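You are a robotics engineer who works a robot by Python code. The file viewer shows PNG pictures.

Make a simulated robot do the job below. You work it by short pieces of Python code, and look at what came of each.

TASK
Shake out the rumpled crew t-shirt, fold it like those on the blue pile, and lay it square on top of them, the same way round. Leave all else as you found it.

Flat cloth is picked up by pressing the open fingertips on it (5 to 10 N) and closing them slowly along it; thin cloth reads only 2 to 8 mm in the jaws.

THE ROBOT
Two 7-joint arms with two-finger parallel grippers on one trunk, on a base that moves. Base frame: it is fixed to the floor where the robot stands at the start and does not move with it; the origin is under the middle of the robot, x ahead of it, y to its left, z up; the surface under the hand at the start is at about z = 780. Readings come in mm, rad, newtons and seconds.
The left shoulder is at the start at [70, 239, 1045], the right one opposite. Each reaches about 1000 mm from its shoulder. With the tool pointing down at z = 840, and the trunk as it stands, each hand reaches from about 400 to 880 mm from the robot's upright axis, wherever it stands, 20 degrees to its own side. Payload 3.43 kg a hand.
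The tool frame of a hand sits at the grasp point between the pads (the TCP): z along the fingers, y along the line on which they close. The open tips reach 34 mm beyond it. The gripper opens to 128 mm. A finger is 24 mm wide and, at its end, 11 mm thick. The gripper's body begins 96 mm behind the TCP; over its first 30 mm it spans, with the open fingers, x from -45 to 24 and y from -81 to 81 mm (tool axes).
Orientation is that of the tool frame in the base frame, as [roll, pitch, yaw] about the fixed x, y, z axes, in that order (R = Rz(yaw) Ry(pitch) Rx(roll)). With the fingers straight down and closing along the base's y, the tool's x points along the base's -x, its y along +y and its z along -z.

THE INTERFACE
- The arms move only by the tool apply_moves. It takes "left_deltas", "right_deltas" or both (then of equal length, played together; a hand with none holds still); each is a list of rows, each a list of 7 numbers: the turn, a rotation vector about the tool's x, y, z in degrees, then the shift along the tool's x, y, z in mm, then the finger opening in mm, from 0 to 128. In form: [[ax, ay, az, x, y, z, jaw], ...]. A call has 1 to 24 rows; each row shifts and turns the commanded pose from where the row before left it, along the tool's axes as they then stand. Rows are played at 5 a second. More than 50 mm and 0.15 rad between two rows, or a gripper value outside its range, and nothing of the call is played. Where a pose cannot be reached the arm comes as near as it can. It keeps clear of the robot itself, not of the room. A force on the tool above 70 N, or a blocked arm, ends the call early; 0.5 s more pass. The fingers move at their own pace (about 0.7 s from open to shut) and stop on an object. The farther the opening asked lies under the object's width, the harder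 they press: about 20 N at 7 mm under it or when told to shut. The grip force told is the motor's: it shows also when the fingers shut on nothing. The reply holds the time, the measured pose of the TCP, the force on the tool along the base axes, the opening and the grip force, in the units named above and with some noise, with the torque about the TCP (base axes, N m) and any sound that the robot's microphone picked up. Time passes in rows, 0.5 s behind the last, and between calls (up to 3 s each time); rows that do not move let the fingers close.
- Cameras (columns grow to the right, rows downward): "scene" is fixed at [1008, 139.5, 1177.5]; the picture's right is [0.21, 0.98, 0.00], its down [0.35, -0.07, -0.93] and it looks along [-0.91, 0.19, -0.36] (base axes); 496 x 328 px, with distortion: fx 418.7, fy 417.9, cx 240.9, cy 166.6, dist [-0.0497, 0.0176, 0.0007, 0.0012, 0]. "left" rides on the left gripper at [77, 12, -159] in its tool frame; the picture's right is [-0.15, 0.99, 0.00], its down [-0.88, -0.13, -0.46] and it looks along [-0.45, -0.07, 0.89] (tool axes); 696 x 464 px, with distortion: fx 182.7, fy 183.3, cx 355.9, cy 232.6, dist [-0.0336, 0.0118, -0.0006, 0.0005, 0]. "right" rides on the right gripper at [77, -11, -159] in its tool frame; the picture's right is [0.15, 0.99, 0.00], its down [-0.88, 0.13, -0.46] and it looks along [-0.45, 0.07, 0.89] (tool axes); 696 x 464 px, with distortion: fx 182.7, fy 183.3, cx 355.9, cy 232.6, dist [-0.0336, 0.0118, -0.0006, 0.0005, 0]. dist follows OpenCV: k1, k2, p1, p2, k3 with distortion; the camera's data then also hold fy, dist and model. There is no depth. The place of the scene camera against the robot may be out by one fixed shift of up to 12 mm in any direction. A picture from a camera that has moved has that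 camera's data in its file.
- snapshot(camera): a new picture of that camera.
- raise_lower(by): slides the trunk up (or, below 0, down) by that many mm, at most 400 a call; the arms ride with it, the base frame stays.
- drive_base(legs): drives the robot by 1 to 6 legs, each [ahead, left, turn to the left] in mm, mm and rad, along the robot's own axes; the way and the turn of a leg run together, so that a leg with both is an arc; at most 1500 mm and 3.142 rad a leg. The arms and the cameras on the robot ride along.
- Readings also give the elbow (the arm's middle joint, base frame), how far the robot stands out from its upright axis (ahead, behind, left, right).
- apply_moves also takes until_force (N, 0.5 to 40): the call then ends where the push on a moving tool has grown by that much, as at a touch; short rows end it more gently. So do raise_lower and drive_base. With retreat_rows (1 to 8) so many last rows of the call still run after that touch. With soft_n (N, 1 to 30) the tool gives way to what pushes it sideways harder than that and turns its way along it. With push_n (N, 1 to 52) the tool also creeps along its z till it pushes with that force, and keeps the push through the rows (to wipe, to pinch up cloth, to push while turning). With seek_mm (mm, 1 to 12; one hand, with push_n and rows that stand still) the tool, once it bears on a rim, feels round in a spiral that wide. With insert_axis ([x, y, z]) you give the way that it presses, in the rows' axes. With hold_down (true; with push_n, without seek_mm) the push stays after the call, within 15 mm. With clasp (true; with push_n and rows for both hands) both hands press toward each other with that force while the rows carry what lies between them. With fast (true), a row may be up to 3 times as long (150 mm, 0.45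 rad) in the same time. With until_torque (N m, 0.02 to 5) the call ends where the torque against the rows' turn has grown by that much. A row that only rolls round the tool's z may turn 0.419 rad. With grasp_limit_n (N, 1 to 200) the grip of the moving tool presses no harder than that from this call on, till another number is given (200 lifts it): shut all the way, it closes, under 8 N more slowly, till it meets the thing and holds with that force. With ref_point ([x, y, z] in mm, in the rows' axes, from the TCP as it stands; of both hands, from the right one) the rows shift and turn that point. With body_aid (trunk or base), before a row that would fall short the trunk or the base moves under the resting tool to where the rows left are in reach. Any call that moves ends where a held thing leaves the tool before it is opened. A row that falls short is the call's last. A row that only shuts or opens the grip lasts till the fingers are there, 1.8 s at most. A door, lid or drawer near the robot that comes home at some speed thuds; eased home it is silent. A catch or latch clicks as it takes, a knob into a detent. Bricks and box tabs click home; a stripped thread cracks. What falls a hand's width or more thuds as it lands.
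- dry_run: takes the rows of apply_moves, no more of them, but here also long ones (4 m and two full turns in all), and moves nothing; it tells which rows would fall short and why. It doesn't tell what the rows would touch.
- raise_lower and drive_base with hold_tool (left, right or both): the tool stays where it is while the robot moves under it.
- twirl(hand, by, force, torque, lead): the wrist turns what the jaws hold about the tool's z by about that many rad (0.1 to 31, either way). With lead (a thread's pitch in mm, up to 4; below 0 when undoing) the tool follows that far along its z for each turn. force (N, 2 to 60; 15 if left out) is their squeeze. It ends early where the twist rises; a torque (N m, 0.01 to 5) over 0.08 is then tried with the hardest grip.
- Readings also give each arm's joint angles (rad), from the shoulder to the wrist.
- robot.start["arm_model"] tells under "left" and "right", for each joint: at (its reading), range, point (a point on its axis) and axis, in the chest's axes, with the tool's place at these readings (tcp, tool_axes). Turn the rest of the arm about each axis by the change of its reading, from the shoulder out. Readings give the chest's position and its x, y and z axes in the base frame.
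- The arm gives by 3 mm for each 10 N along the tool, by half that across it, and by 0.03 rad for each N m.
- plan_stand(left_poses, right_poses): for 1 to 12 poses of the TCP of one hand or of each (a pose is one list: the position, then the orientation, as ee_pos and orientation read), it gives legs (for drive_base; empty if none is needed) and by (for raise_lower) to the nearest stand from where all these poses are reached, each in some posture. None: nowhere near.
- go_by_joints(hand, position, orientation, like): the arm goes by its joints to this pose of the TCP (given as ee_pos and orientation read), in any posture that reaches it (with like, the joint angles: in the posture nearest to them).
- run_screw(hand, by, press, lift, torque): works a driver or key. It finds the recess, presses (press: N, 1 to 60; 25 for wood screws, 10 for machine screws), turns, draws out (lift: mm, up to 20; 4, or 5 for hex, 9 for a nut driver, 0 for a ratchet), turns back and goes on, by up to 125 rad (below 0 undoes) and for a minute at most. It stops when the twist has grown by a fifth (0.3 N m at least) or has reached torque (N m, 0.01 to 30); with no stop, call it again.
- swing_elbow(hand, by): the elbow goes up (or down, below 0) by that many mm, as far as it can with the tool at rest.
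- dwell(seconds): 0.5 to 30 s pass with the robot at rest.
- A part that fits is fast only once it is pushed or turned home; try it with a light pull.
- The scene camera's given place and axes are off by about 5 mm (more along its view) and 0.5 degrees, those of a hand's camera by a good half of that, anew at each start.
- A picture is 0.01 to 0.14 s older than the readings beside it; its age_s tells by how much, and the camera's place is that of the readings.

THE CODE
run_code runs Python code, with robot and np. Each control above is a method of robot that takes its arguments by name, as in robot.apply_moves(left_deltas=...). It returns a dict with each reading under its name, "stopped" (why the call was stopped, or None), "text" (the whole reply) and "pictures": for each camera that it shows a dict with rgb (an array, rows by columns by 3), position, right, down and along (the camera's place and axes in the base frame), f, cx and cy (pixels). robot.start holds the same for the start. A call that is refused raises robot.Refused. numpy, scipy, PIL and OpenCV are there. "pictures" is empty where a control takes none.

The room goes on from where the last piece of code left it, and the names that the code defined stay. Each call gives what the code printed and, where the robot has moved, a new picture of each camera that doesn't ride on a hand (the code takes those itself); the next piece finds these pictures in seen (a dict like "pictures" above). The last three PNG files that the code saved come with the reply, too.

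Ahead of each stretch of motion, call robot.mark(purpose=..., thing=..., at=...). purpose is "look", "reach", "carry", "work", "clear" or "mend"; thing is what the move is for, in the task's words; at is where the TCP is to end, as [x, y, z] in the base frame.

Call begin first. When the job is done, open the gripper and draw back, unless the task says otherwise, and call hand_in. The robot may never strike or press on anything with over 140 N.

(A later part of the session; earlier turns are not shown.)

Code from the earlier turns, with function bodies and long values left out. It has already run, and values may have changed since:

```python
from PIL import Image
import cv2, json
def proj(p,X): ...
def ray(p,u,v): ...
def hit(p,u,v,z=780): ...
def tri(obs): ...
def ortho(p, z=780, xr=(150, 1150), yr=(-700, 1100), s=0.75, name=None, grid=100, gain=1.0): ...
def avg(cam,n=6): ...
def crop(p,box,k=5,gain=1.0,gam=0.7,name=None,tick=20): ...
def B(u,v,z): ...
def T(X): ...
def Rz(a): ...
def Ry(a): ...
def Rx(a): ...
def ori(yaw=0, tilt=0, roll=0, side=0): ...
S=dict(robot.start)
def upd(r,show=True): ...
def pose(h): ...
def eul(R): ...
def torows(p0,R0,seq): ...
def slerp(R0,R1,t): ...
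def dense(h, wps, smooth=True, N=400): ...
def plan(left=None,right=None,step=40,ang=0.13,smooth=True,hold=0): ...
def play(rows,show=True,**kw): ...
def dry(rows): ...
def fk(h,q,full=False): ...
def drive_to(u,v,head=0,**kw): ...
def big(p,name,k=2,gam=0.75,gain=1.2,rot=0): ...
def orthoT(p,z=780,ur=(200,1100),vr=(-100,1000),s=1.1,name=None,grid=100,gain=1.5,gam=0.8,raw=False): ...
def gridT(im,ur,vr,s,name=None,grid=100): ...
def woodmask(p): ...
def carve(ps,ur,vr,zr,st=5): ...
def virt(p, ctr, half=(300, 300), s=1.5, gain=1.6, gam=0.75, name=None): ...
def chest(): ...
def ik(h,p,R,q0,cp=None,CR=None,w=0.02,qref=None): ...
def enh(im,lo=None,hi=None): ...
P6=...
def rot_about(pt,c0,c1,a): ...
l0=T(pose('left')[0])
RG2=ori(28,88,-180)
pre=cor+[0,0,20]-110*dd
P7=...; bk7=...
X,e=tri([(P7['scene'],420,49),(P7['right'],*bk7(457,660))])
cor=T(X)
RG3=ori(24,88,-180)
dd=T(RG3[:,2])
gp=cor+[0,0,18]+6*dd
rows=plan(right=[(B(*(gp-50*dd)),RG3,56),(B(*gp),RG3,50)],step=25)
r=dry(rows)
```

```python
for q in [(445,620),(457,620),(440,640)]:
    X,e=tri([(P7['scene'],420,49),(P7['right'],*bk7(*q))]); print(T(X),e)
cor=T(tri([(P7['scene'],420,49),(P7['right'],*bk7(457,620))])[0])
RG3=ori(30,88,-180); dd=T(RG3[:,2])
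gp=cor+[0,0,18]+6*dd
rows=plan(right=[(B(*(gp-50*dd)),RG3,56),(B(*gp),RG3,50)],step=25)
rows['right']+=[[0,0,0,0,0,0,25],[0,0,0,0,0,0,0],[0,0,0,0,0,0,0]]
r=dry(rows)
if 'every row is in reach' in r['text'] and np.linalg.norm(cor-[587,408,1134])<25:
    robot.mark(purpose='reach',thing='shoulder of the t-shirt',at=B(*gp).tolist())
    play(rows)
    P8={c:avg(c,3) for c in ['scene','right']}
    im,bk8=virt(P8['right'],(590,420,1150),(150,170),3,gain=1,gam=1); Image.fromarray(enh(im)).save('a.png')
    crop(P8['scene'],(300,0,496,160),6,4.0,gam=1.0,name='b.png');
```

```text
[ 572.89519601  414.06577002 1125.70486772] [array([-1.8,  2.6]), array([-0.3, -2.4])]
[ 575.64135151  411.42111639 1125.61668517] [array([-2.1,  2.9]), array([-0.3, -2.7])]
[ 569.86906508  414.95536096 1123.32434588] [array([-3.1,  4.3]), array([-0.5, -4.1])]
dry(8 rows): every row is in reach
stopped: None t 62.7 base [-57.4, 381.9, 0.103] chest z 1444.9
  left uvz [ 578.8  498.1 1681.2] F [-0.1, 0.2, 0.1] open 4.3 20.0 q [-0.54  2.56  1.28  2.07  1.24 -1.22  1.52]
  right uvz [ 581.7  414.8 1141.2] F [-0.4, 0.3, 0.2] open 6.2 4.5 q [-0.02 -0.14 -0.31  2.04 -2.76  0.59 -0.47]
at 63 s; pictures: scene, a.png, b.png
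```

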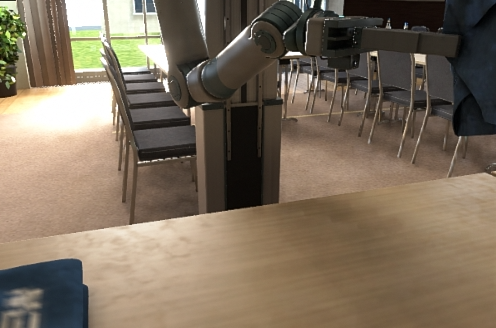

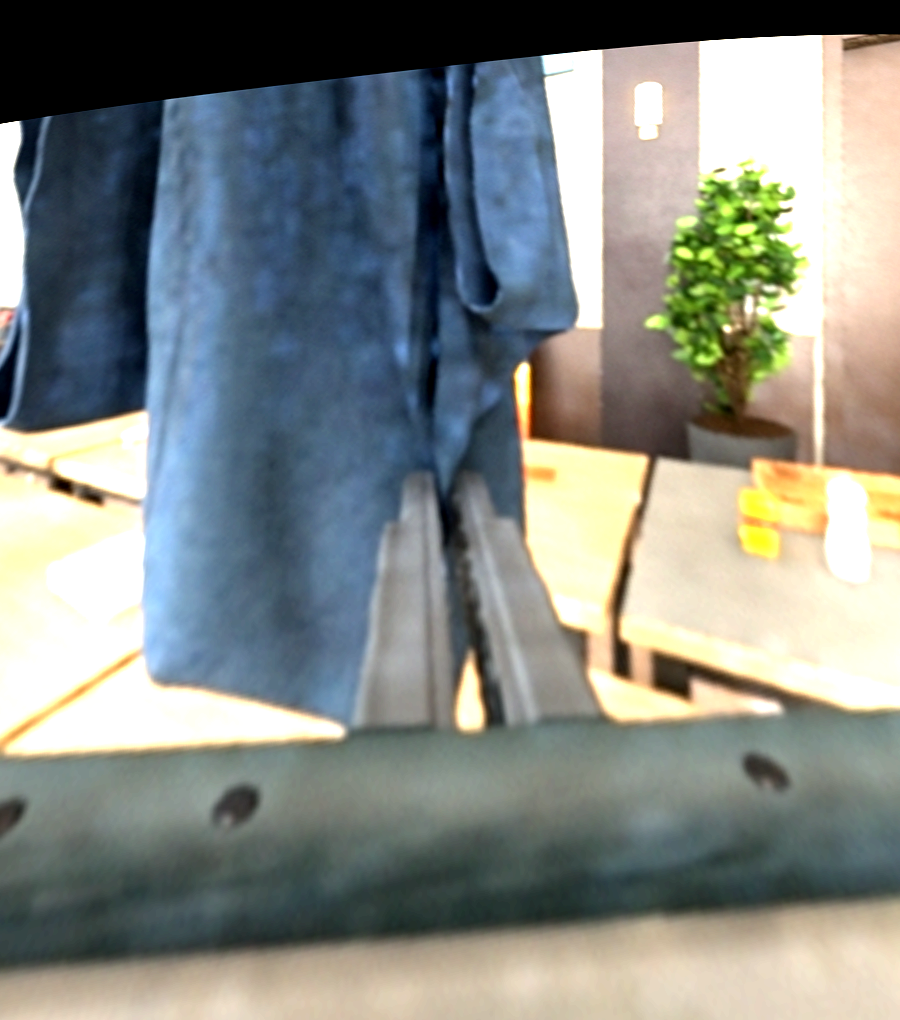

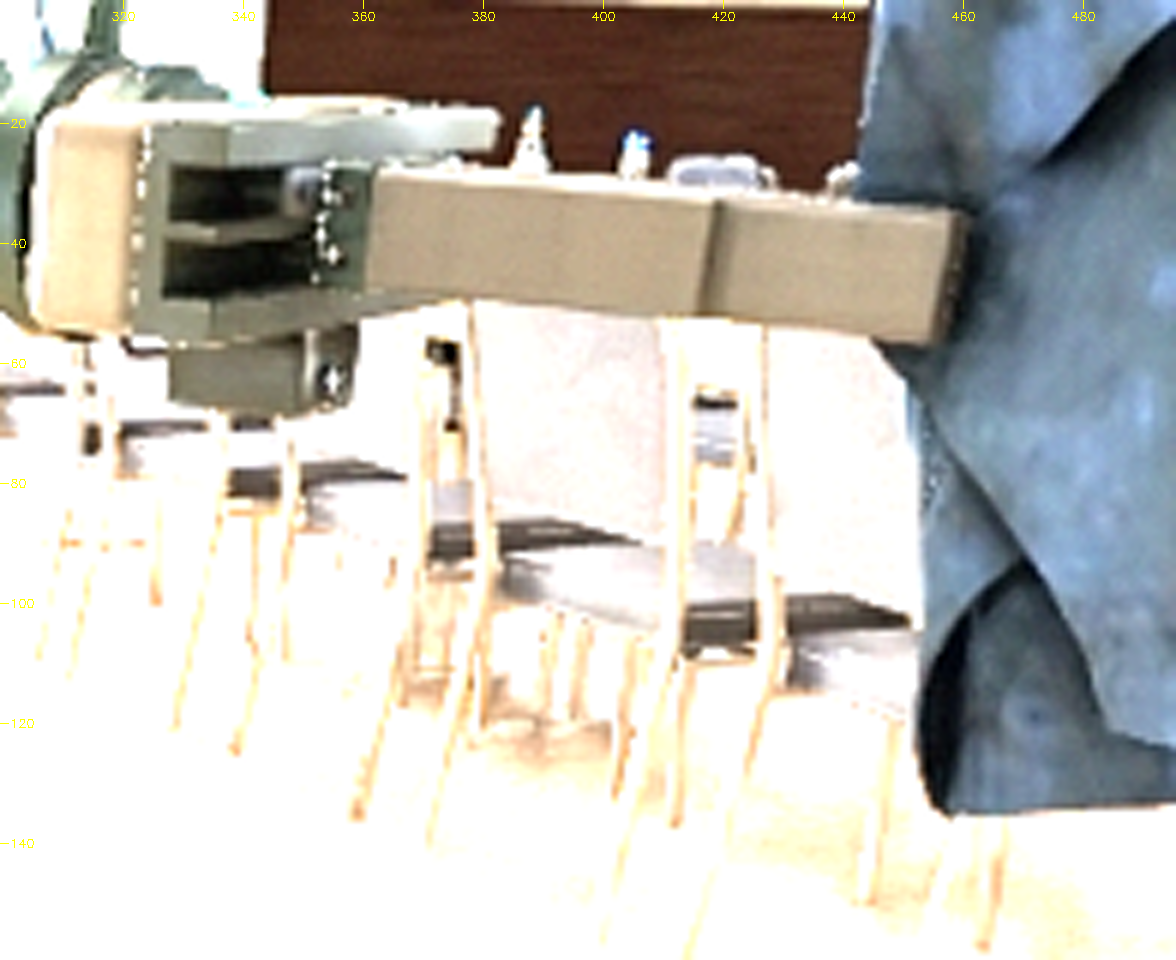

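```python
r=robot.snapshot(camera='right'); print(r.keys()); print(r['text'][:600])
```

```text
dict_keys(['stopped', 'text', 'taken', 'pictures'])
taken
at 63 s; pictures: none, as the robot has not moved
```

```python
r=upd(robot.dwell(seconds=0.5))
p=avg('right',3); crop(p,(300,170,420,300),7,2.5,name='a.png');
```

```text
stopped: None t 63.7 base [-57.4, 381.9, 0.103] chest z 1444.9
  left uvz [ 578.8  498.1 1681.2] F [1.0, -0.5, -0.7] open 4.3 20.3 q [-0.54  2.56  1.28  2.07  1.24 -1.22  1.52]
  right uvz [ 581.7  414.8 1141.2] F [-0.1, -0.5, -0.3] open 6.2 4.3 q [-0.02 -0.14 -0.31  2.04 -2.76  0.59 -0.47]
at 64 s; pictures: scene, a.png
```

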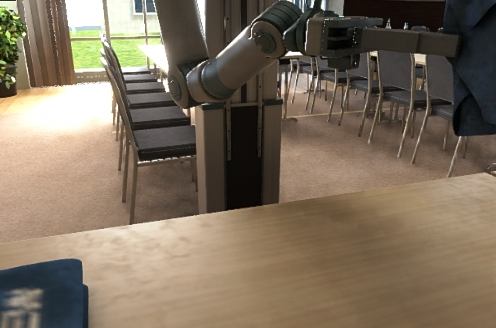

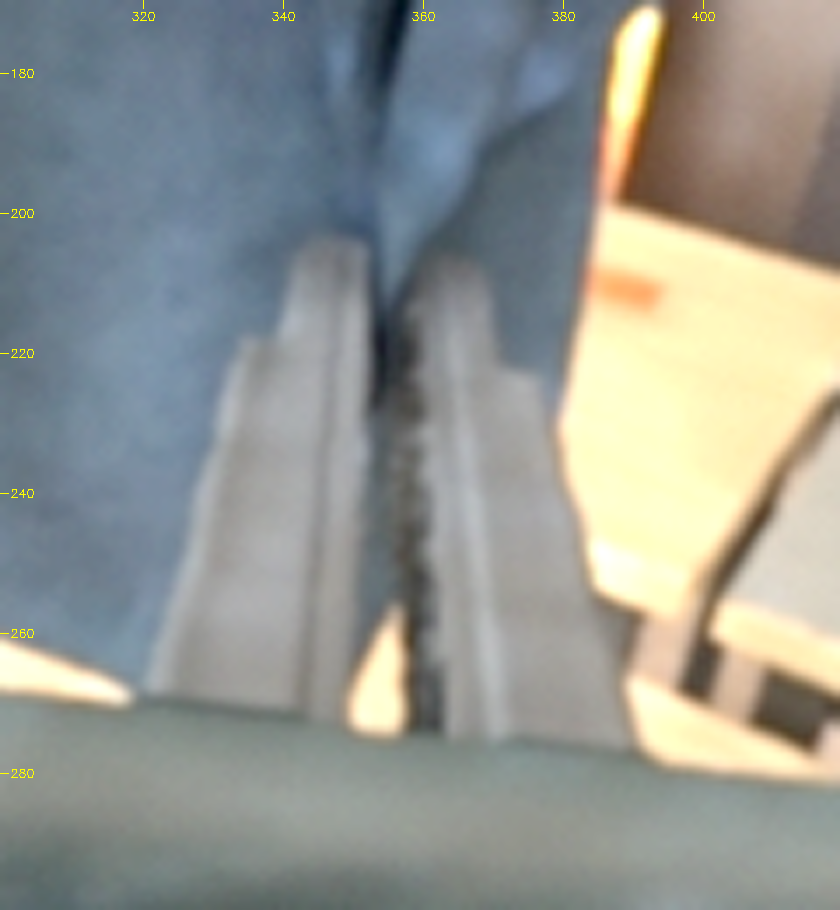

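```python
RH=ori(35,80,-180)
rows=plan(right=[(B(570,360,1250),RG3,0),(B(540,280,1450),RH,0)])
r=dry(rows)
r2=dry(plan(right=[(B(570,360,1250),RG3,0),(B(540,280,1450),RH,0),(B(540,280,1620),RH,0)],left=[(None,),(None,),(B(500,760,1480),ori(-30,70),0)]))
if 'every row is in reach' in r['text']:
    robot.mark(purpose='work',thing='crew t-shirt (take it by the shoulder)',at=B(540,280,1450).tolist())
    play(rows,grasp_limit_n=30)
    p=avg('right',3); big(p,'a.png'); p=avg('left',3); big(p,'b.png')
```

```text
dry(10 rows): right hand would fall short: row 8, 9, 10 (row 8: joint 4 at its end (1 is at the shoulder); short by 21.0 mm and 0.017 rad; the last pose is in reach with the trunk moved by -50.0 mm; with body_aid the robot looks for a place from which the rows are in reach)
dry(19 rows): right hand would fall short: row 7, 8, 9, 10, 11, 12, 13, 14 (row 7: joint 4 at its end (1 is at the shoulder); short by 17.0 mm and 0.017 rad; another posture of the arm reaches the last pose; with body_aid the robot looks for a place from which the rows are in reach)
at 65 s; pictures: scene
```

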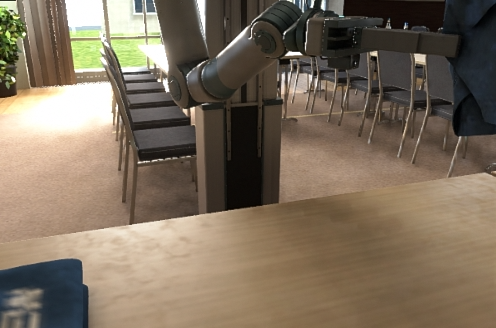

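```python
for RH,pe in [(ori(40,88,-180),(610,320)),(ori(35,65,-180),(600,300)),(ori(45,60,-180),(580,300))]:
    r2=dry(plan(right=[(B(pe[0],360,1250),slerp(RG3,RH,.3),0),(B(*pe,1420),slerp(RG3,RH,.7),0),(B(*pe,1620),RH,0)],left=[(None,),(None,),(B(500,760,1480),ori(-30,70),0)]))
```

```text
dry(18 rows): every row is in reach
dry(18 rows): every row is in reach
dry(18 rows): every row is in reach
at 65 s; pictures: scene
```

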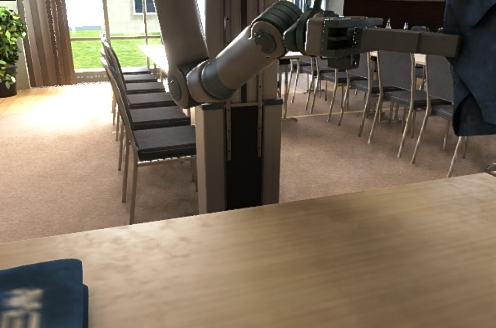

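```python
RH=ori(35,65,-180); pe=(600,300)
rows=plan(right=[(B(pe[0],360,1250),slerp(RG3,RH,.3),0),(B(*pe,1420),slerp(RG3,RH,.7),0),(B(*pe,1620),RH,0)],left=[(B(570,540,1680),None,0),(B(540,640,1610),ori(-15,70),0),(B(520,740,1480),ori(-30,70),0)])
r=dry(rows)
if 'every row is in reach' in r['text']:
    robot.mark(purpose='work',thing='crew t-shirt (take it by the shoulder)',at=B(*pe,1620).tolist())
    play(rows,grasp_limit_n=30)
    p=avg('right',3); big(p,'a.png'); p=avg('left',3); big(p,'b.png')
```

```text
dry(14 rows): every row is in reach
stopped: None t 68.8 base [-57.4, 381.9, 0.103] chest z 1443.0
  left uvz [ 520.9  744.7 1481.2] F [0.3, 0.7, -0.5] open 4.3 20.1 q [-0.68  1.56  1.09  2.33  1.46 -0.7   0.4 ]
  right uvz [ 595.4  298.8 1621.3] F [0.1, 0.6, -0.4] open 4.7 20.2 q [ 1.48  0.4  -0.46  2.05 -2.08  1.78  0.6 ]
at 70 s; pictures: scene, a.png, b.png
```

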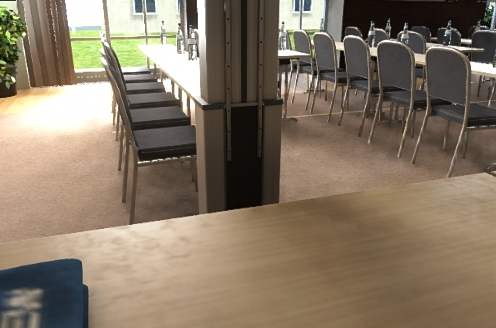

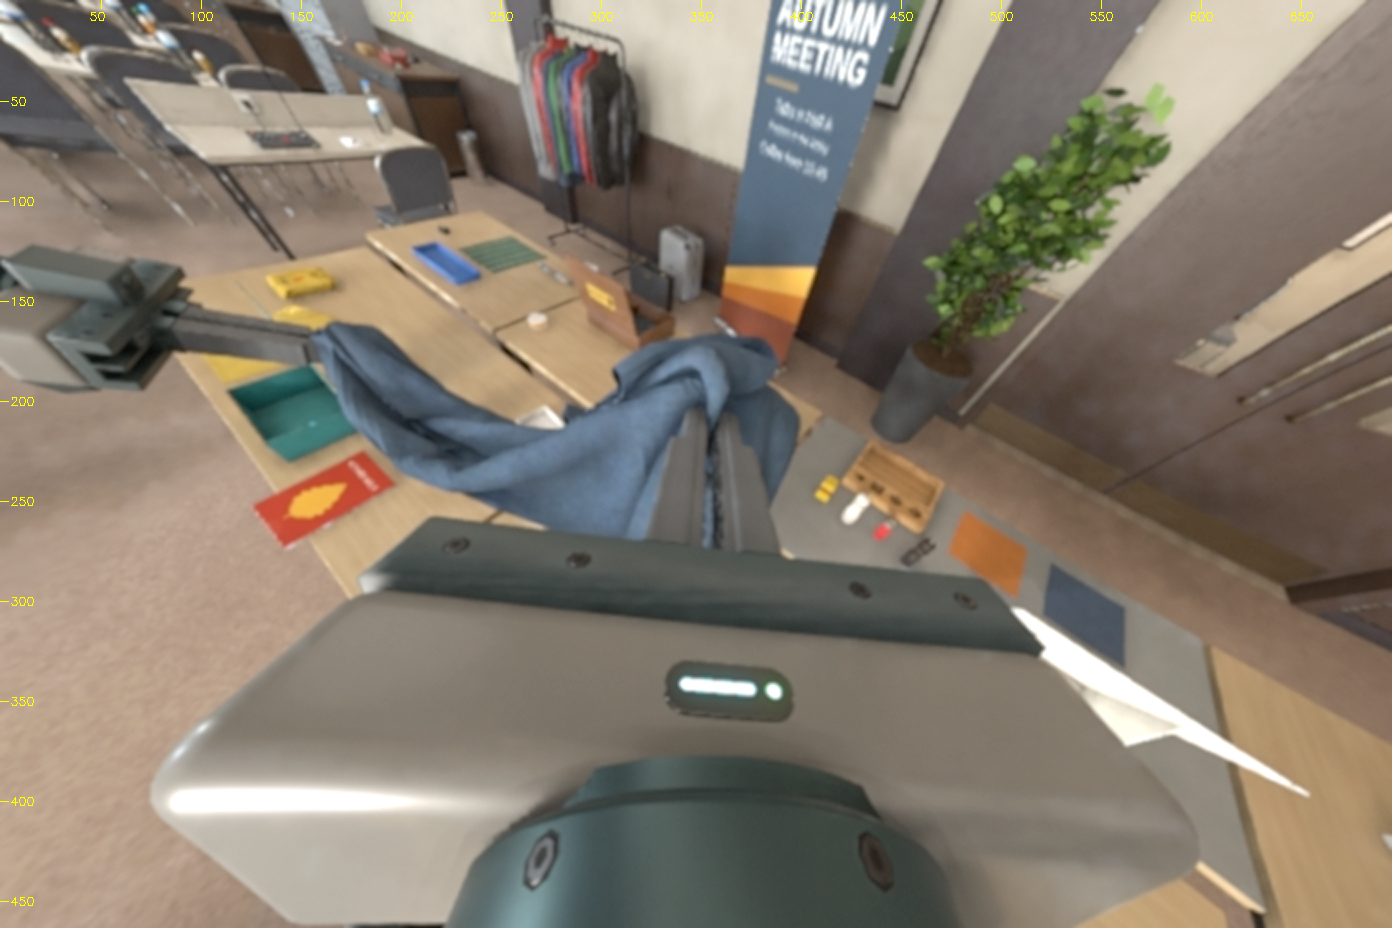

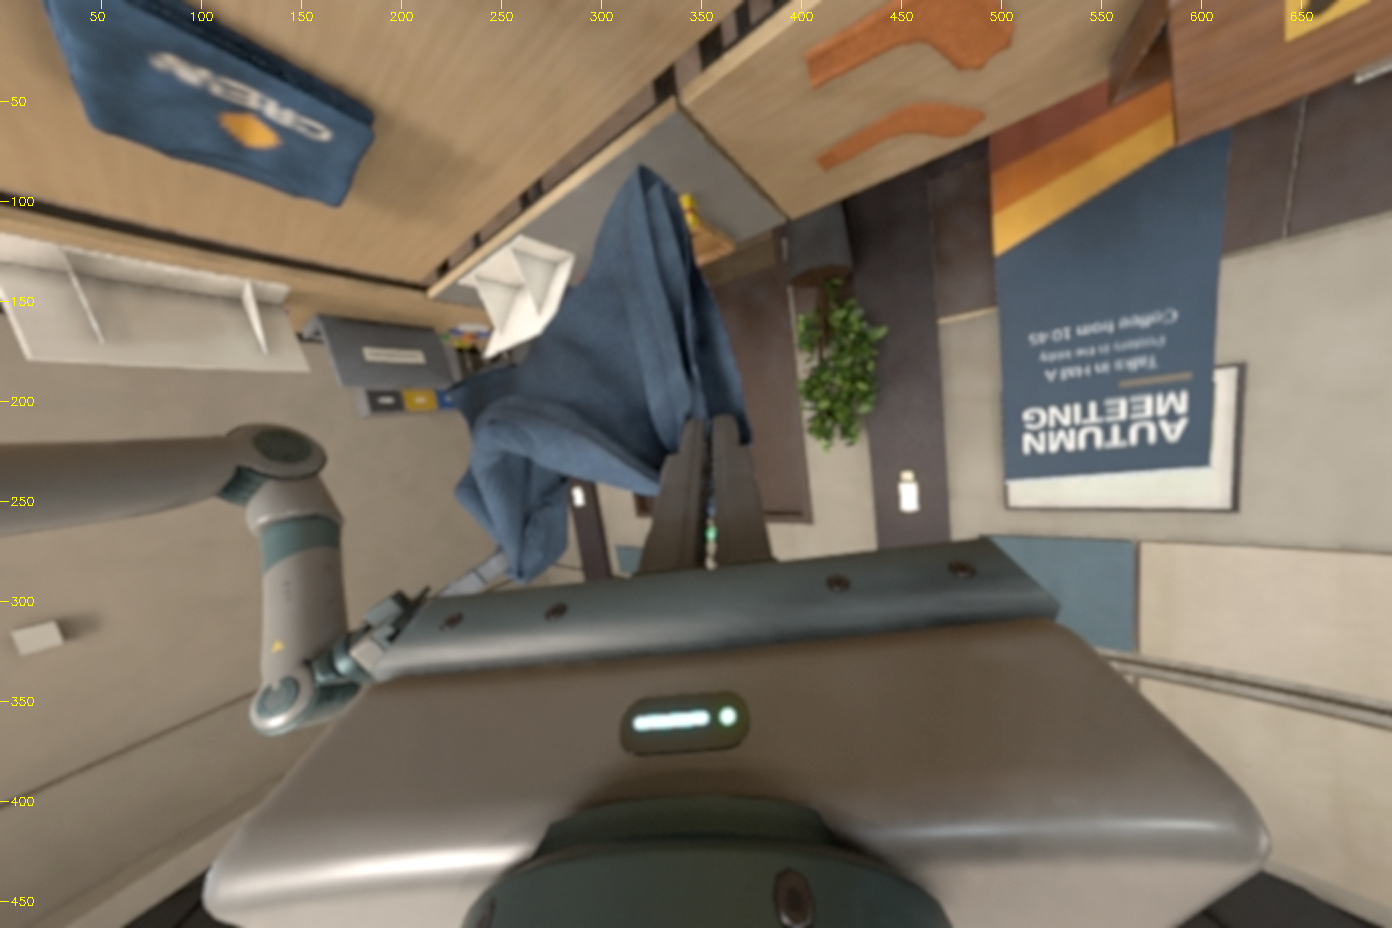

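```python
cp,CR=chest(); qa=np.array(S['left_joint angles'])
for nm,RR,pp in [('top',ori(-55,88,180),(480,640,1330)),('side',ori(-55,80,90),(480,640,1330)),('below',ori(-55,80,0),(480,640,1330))]:
    for q0 in ([0.2,0.8,0.2,2.0,-1.3,1.2,-1.5],[0.2,0.8,0.2,2.0,1.6,-1.0,0],[0.2,0.8,0.2,2.0,1.6,-1.0,-2],[0.2,0.8,0.2,2.0,1.6,-1.0,2]):
        q,e1,e2=ik('left',B(*pp),RR,q0); 
        if e1<2 and e2<0.02: print(nm,q.round(2),[T(CR@fk('left',qa+(q-qa)*t)[0]+cp).round().tolist() for t in (.25,.5,.75)])
```

```text
top [ 0.04  0.69  0.28  2.33 -1.45  0.94 -0.5 ] [[514.0, 810.0, 1565.0], [458.0, 788.0, 1564.0], [438.0, 710.0, 1468.0]]
top [ 0.02  1.39 -0.25  2.33  2.85 -0.17  1.57] [[491.0, 703.0, 1429.0], [474.0, 672.0, 1397.0], [472.0, 653.0, 1371.0]]
top [ 0.29  1.47 -0.58  2.33  0.38  0.18 -2.23] [[540.0, 743.0, 1456.0], [543.0, 725.0, 1422.0], [524.0, 688.0, 1379.0]]
top [ 0.03  0.73  0.26  2.33  1.7  -0.89  2.63] [[497.0, 785.0, 1432.0], [485.0, 780.0, 1377.0], [482.0, 728.0, 1338.0]]
side [ 0.13  0.71  0.28  2.35 -1.54  1.09 -1.92] [[506.0, 800.0, 1582.0], [439.0, 765.0, 1581.0], [421.0, 686.0, 1471.0]]
side [ 0.09  0.82  0.22  2.35  1.63 -0.96  1.21] [[499.0, 781.0, 1434.0], [487.0, 775.0, 1382.0], [484.0, 725.0, 1343.0]]
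side [ 0.42  1.5  -0.62  2.35  2.42 -0.15  0.52] [[500.0, 704.0, 1433.0], [486.0, 673.0, 1397.0], [479.0, 652.0, 1366.0]]
side [ 0.11  0.77  0.25  2.35  1.61 -1.02  1.22] [[497.0, 786.0, 1434.0], [485.0, 781.0, 1380.0], [482.0, 729.0, 1341.0]]
below [ 2.08  1.51 -2.36  2.35 -2.85 -0.11 -2.06] [[570.0, 795.0, 1521.0], [552.0, 738.0, 1535.0], [507.0, 654.0, 1456.0]]
below [ 0.1   0.78  0.24  2.35  1.62 -1.01 -0.36] [[498.0, 785.0, 1434.0], [485.0, 780.0, 1381.0], [483.0, 728.0, 1341.0]]
below [ 0.08  0.84  0.21  2.35  1.63 -0.94 -0.36] [[499.0, 780.0, 1434.0], [488.0, 773.0, 1383.0], [484.0, 724.0, 1344.0]]
below [ 0.12  0.74  0.26  2.35  1.61 -1.05 -0.35] [[496.0, 789.0, 1434.0], [484.0, 784.0, 1380.0], [482.0, 731.0, 1340.0]]
at 70 s; pictures: none, as the robot has not moved
```

```python
RS=ori(-65,82,90); print(T(RS[:,0]))
rows=plan(left=[(B(512,750,1470),ori(-32,68,5),70),(B(490,750,1410),ori(-45,72,40),110),(B(490,660,1320),RS,110)],hold=4)
r=dry(rows)
if 'every row is in reach' in r['text']:
    robot.mark(purpose='reach',thing='other shoulder of the t-shirt',at=B(490,660,1320).tolist())
    play(rows)
    P9={c:avg(c,6) for c in ['scene','left']}
    im,bk9=virt(P9['left'],(620,320,1230),(250,450),1.4,gain=1,gam=1); Image.fromarray(enh(im)).save('a.png')
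    crop(P9['scene'],(220,0,496,300),4,3.5,gam=1.0,name='b.png');
```

```text
[-0.90630779 -0.42261826 -0.        ]
dry(17 rows): every row is in reach
stopped: None t 76.0 base [-57.4, 381.9, 0.103] chest z 1446.0
  left uvz [ 489.2  657.  1322.2] F [-0.1, -0.2, 0.4] open 109.7 0.0 q [ 0.08  1.09  0.02  2.17  2.14 -0.75  0.72]
  right uvz [ 595.5  299.1 1621. ] F [0.5, -0.4, -1.1] open 4.7 20.6 q [ 1.47  0.4  -0.46  2.05 -2.08  1.78  0.6 ]
at 76 s; pictures: scene, a.png, b.png
```

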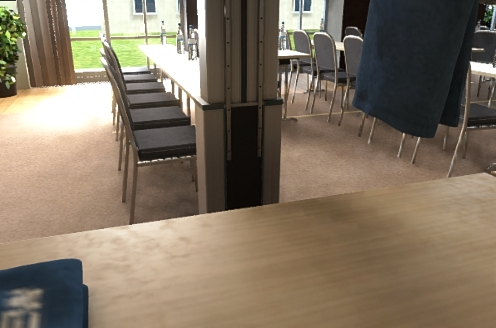

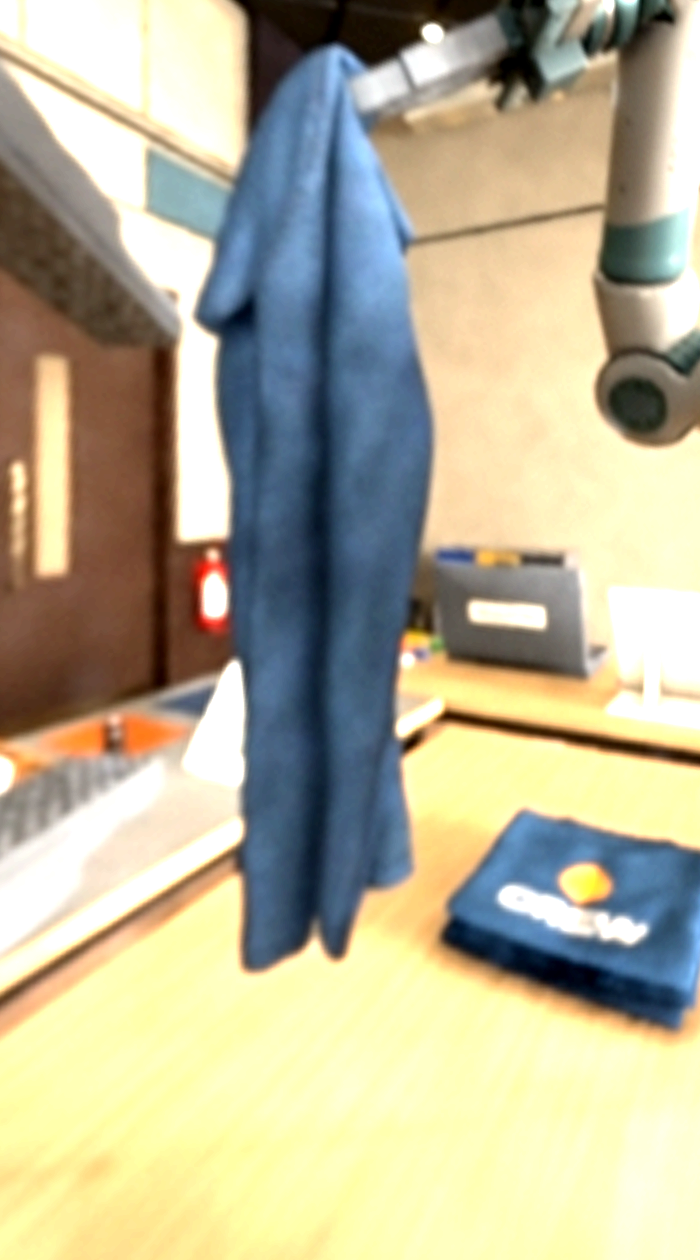

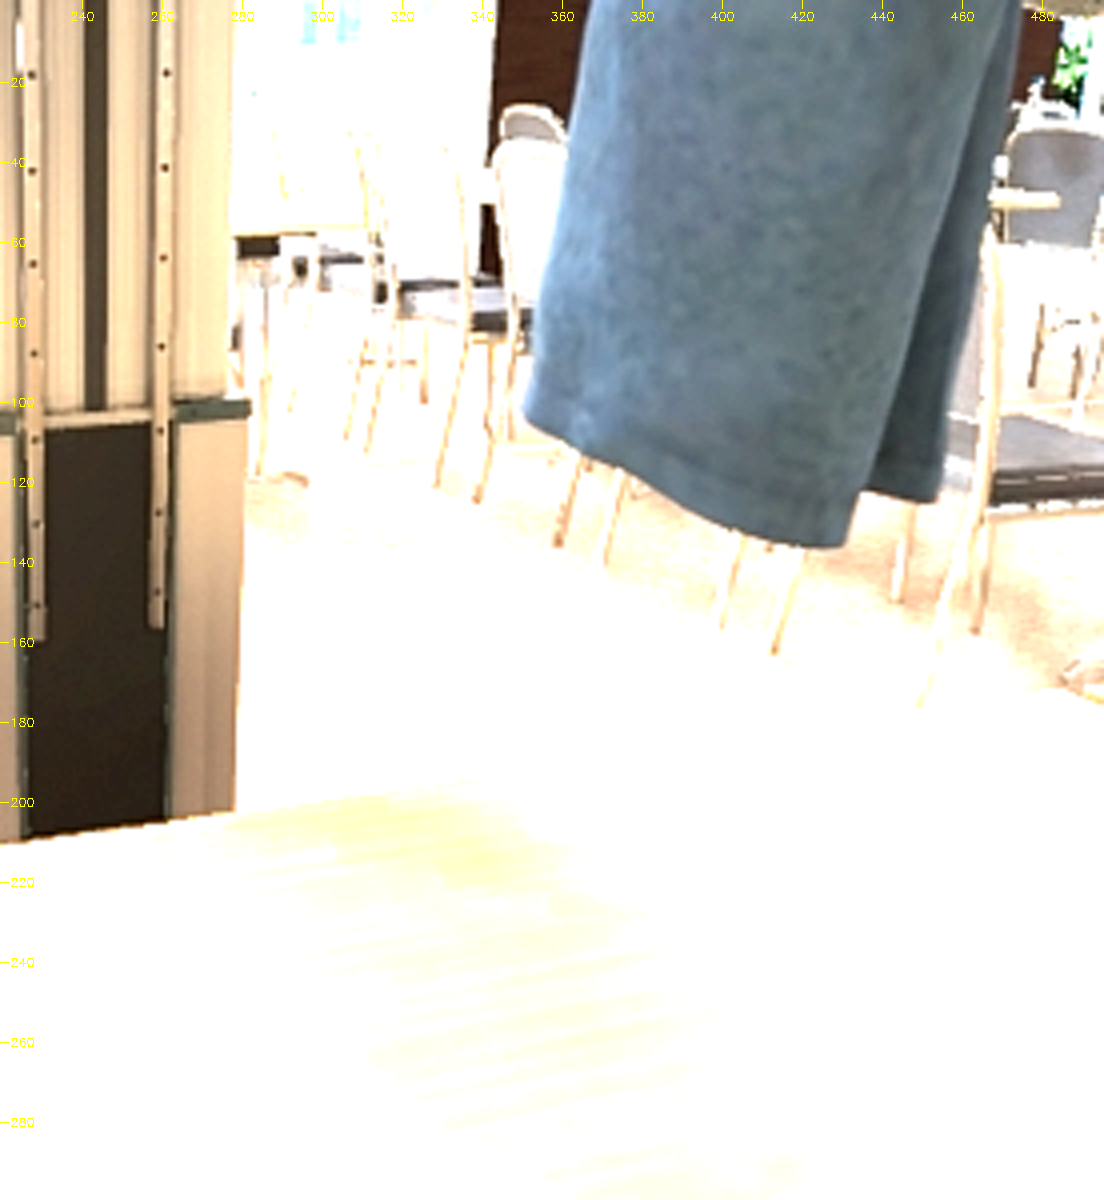

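```python
for pe,RR in [((580,300,1500),ori(-30,10,-180)),((580,300,1500),ori(0,20,-210)),((600,280,1500),ori(20,30,-240))]:
    r=dry(plan(right=[(B(*pe),RR,0)]))
    q,e1,e2=ik('right',B(*pe),RR,S['right_joint angles']); print(q.round(2),e1)
p=avg('right',3); big(p,'a.png')
```

```text
dry(13 rows): every row is in reach
[ 1.92  0.35 -1.29  1.55 -1.41  2.    1.76] 0.016341101669102735
dry(11 rows): every row is in reach
[ 1.81  0.39 -1.11  1.74 -1.61  2.    1.84] 0.018281146569443407
dry(12 rows): every row is in reach
[ 1.6   0.44 -0.84  1.85 -1.82  2.    1.94] 0.020152862479782506
at 78 s; pictures: scene, a.png
```

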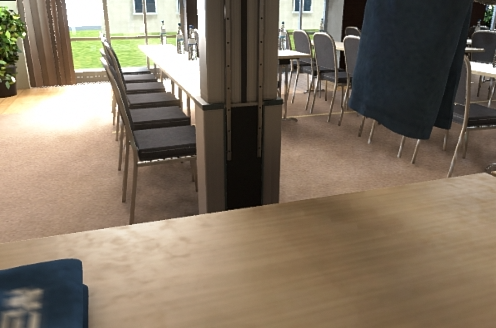

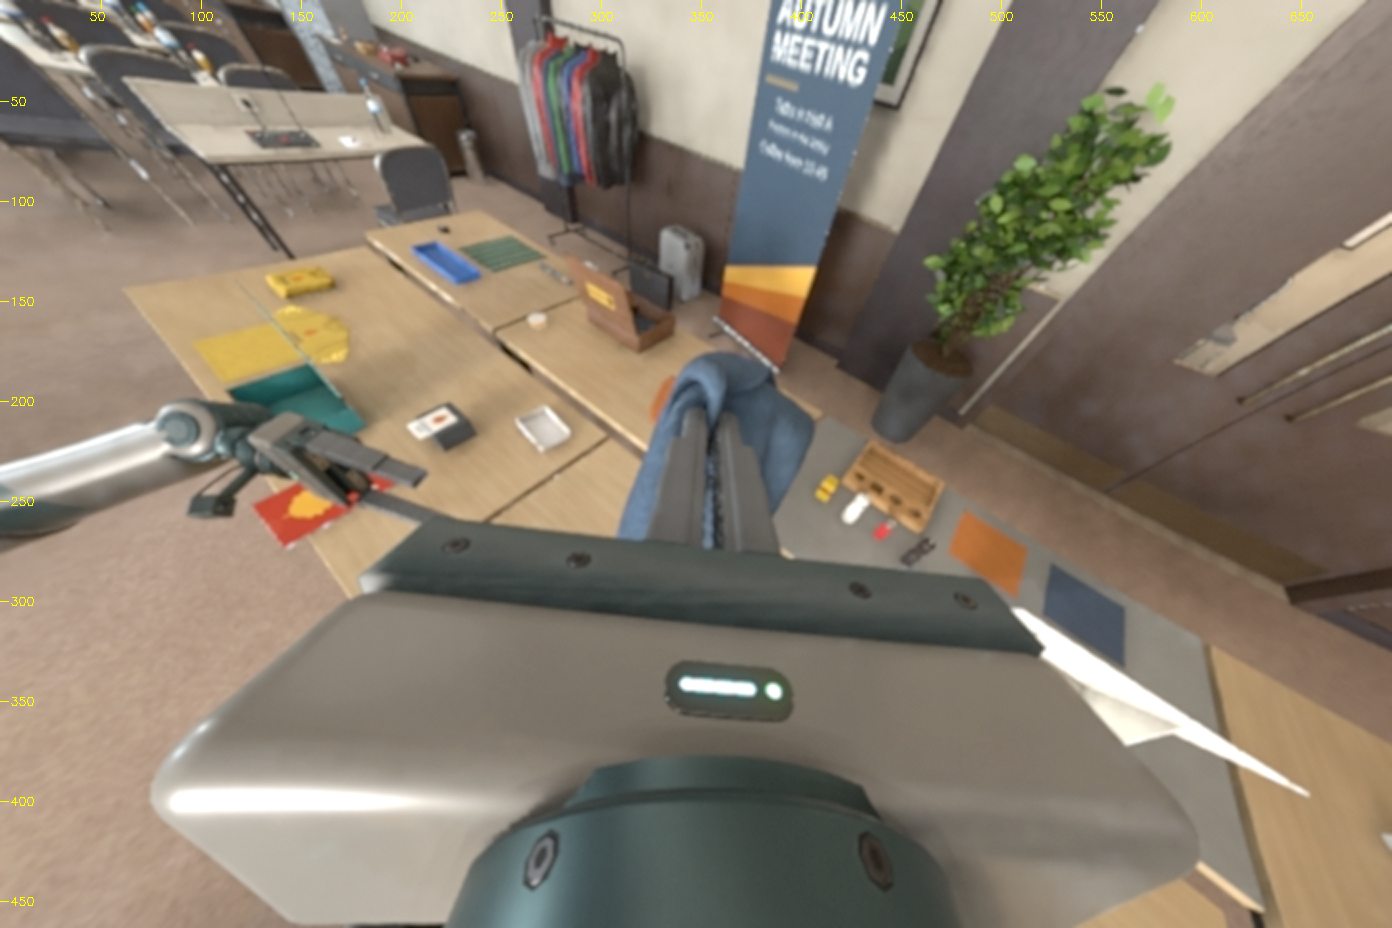

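```python
RH2=ori(0,10,-240)
rows=plan(right=[(B(570,310,1490),RH2,0)],ang=0.11,hold=5)
r=dry(rows)
if 'every row is in reach' in r['text']:
    robot.mark(purpose='work',thing='crew t-shirt (turn the other shoulder to the left hand)',at=B(570,310,1490).tolist())
    play(rows)
    P10={c:avg(c,6) for c in ['scene','left']}
    im,bk10=virt(P10['left'],(580,320,1170),(250,370),1.7,gain=1,gam=1); Image.fromarray(enh(im)).save('a.png')
    crop(P10['scene'],(220,0,496,300),4,3.5,gam=1.0,name='b.png');
```

```text
dry(23 rows): every row is in reach
stopped: None t 83.6 base [-57.4, 381.9, 0.103] chest z 1444.1
  left uvz [ 489.6  656.8 1322.2] F [-0.5, -0.4, 0.5] open 109.7 0.0 q [ 0.09  1.1   0.01  2.17  2.15 -0.74  0.71]
  right uvz [ 571.6  309.1 1491.7] F [0.5, -0.1, -1.5] open 4.4 20.2 q [ 2.06  0.42 -1.51  1.63 -1.26  1.74  2.3 ]
at 84 s; pictures: scene, a.png, b.png
```

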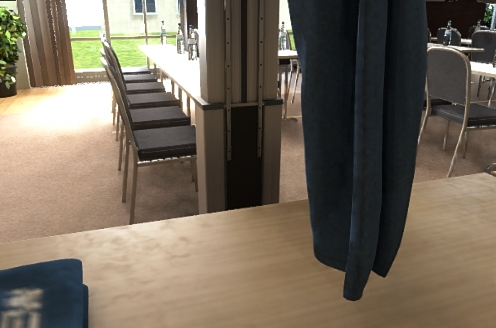

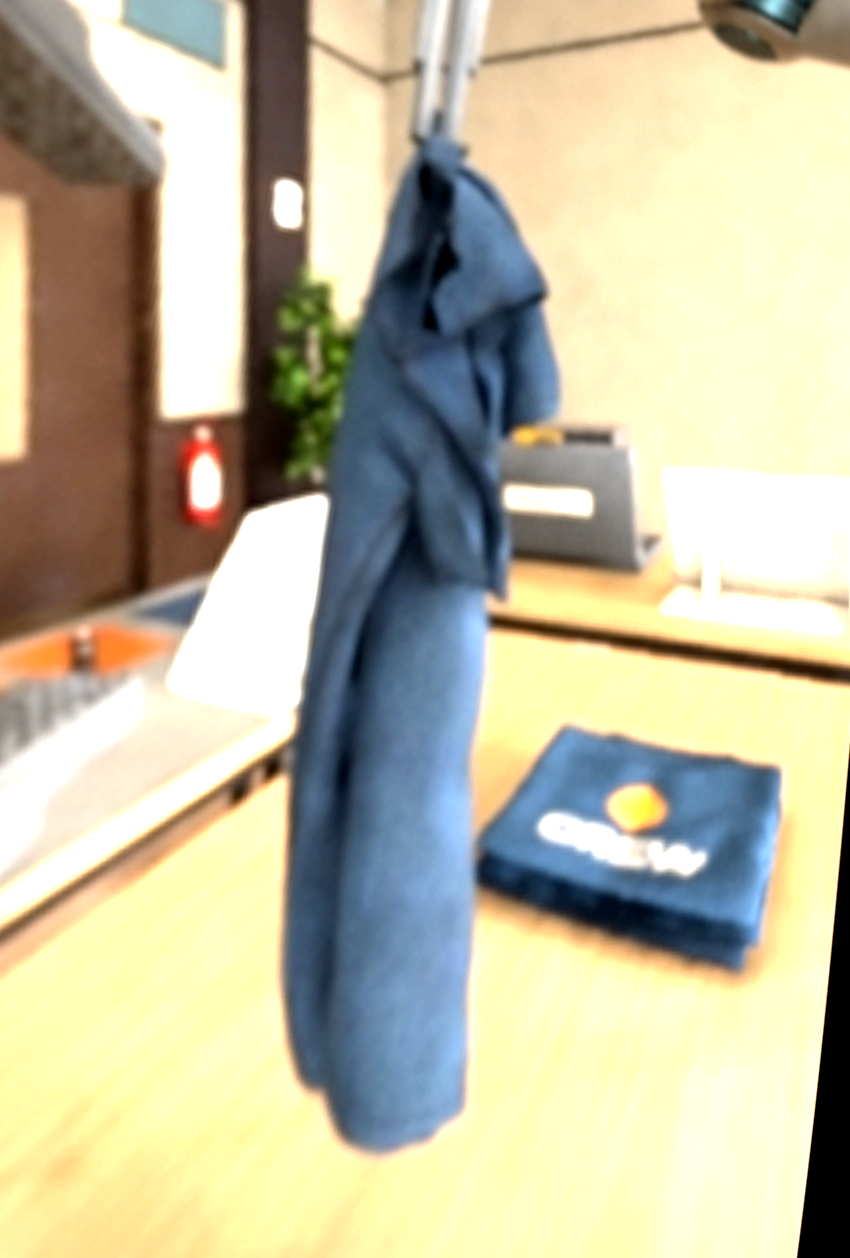

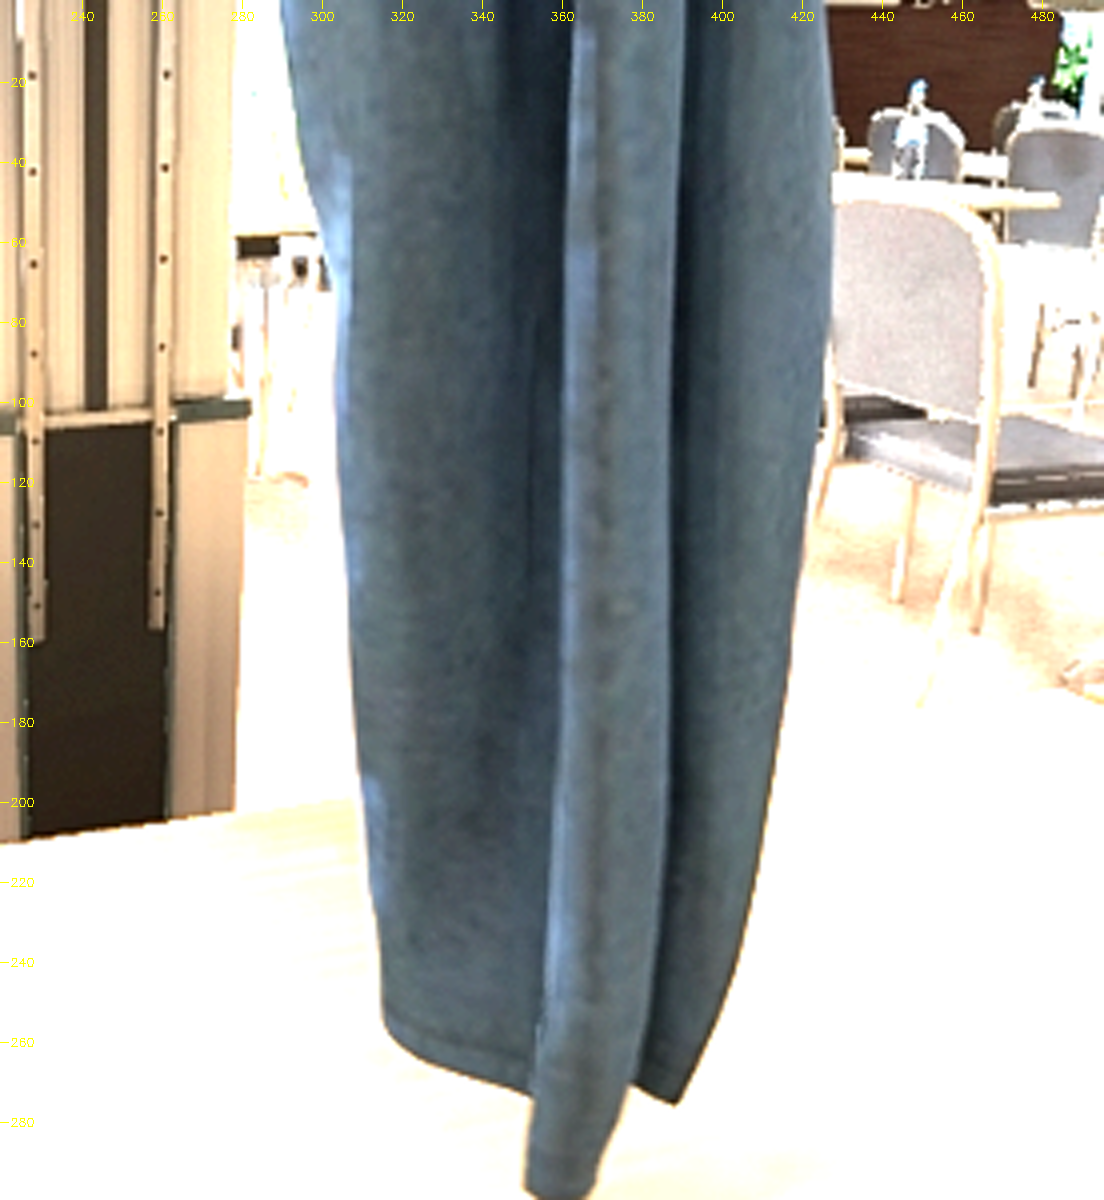

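```python
P10['left']=avg('left',12);P10['right']=avg('right',6)
def sharp(im,s=4,a=1.0):
    f=im.astype(np.float32); return np.clip(f+a*(f-cv2.GaussianBlur(f,(0,0),s)),0,255).astype(np.uint8)
im,bk10=virt(P10['left'],(560,340,1320),(120,170),3.5,gain=1,gam=1); Image.fromarray(sharp(enh(im),12,1.0)).save('a.png')
crop(P10['right'],(250,100,460,290),5,1.8,name='b.png');
print(T(P10['right']['position']),T(P10['left']['position']))
```

```text
[ 592.74759169  247.85395407 1657.3       ] [ 352.71792326  768.9702638  1332.4       ]
at 85 s; pictures: a.png, b.png
```

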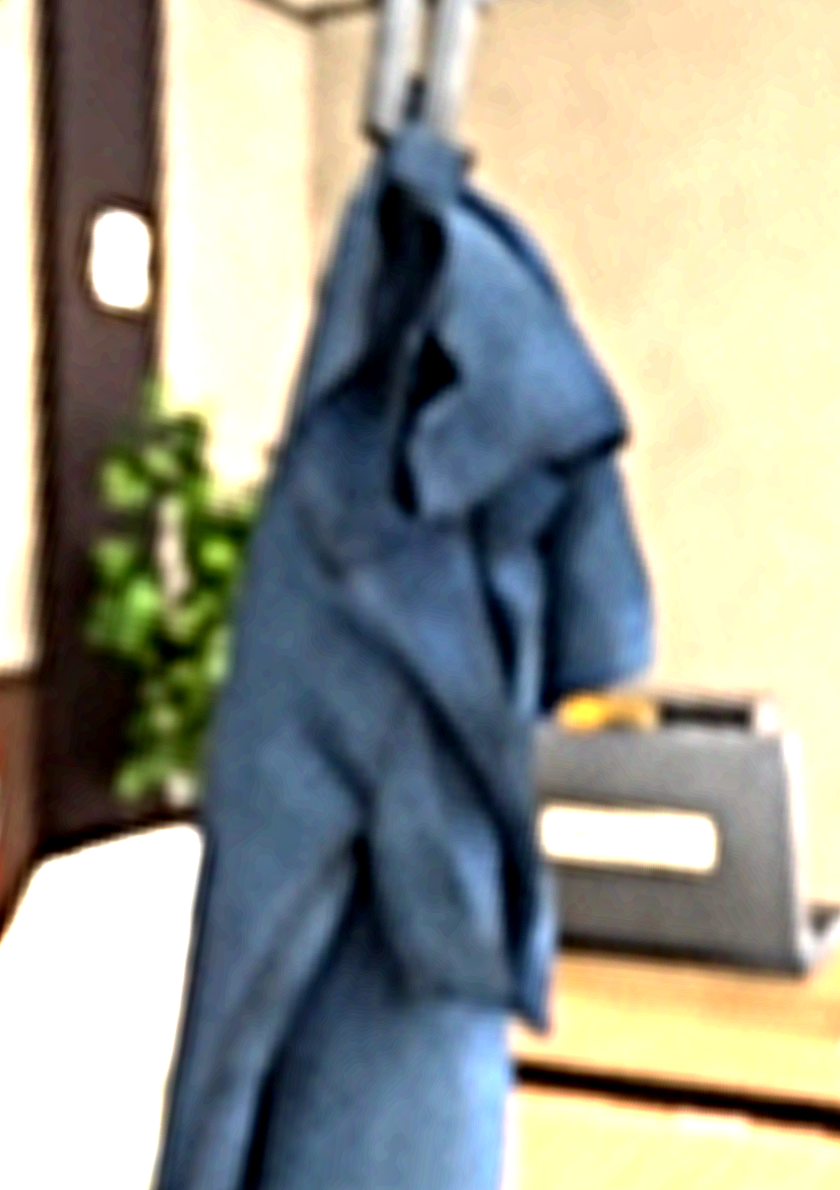

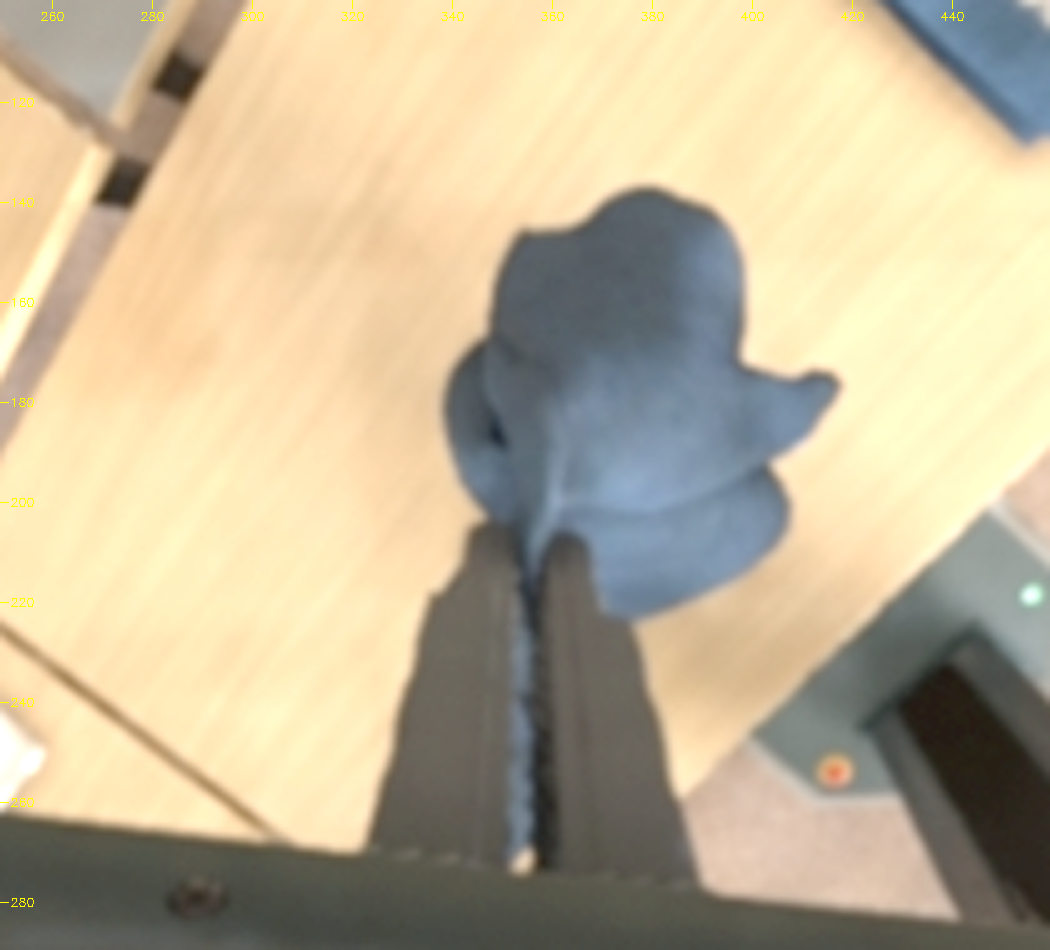

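```python
RS2=ori(-72,88,90)
rows=plan(left=[(B(505,490,1330),RS2,120)])
r=dry(rows)
if 'every row is in reach' in r['text']:
    robot.mark(purpose='reach',thing='other shoulder of the t-shirt',at=B(505,490,1330).tolist())
    play(rows)
    P11={c:avg(c,10) for c in ['left']}
    im,bk11=virt(P11['left'],(560,340,1320),(120,170),3.5,gain=1,gam=1); Image.fromarray(sharp(enh(im),12,0.7)).save('a.png')
```

```text
dry(5 rows): every row is in reach
stopped: None t 87.1 base [-57.4, 381.9, 0.103] chest z 1444.9
  left uvz [ 503.2  487.6 1328.5] F [0.3, -0.3, 0.3] open 119.7 0.2 q [ 0.5   0.84 -0.49  2.25  1.73 -0.61  1.04]
  right uvz [ 572.1  309.  1491.3] F [0.1, 0.4, -0.7] open 4.4 21.0 q [ 2.06  0.42 -1.51  1.64 -1.26  1.74  2.3 ]
at 87 s; pictures: scene, a.png
```

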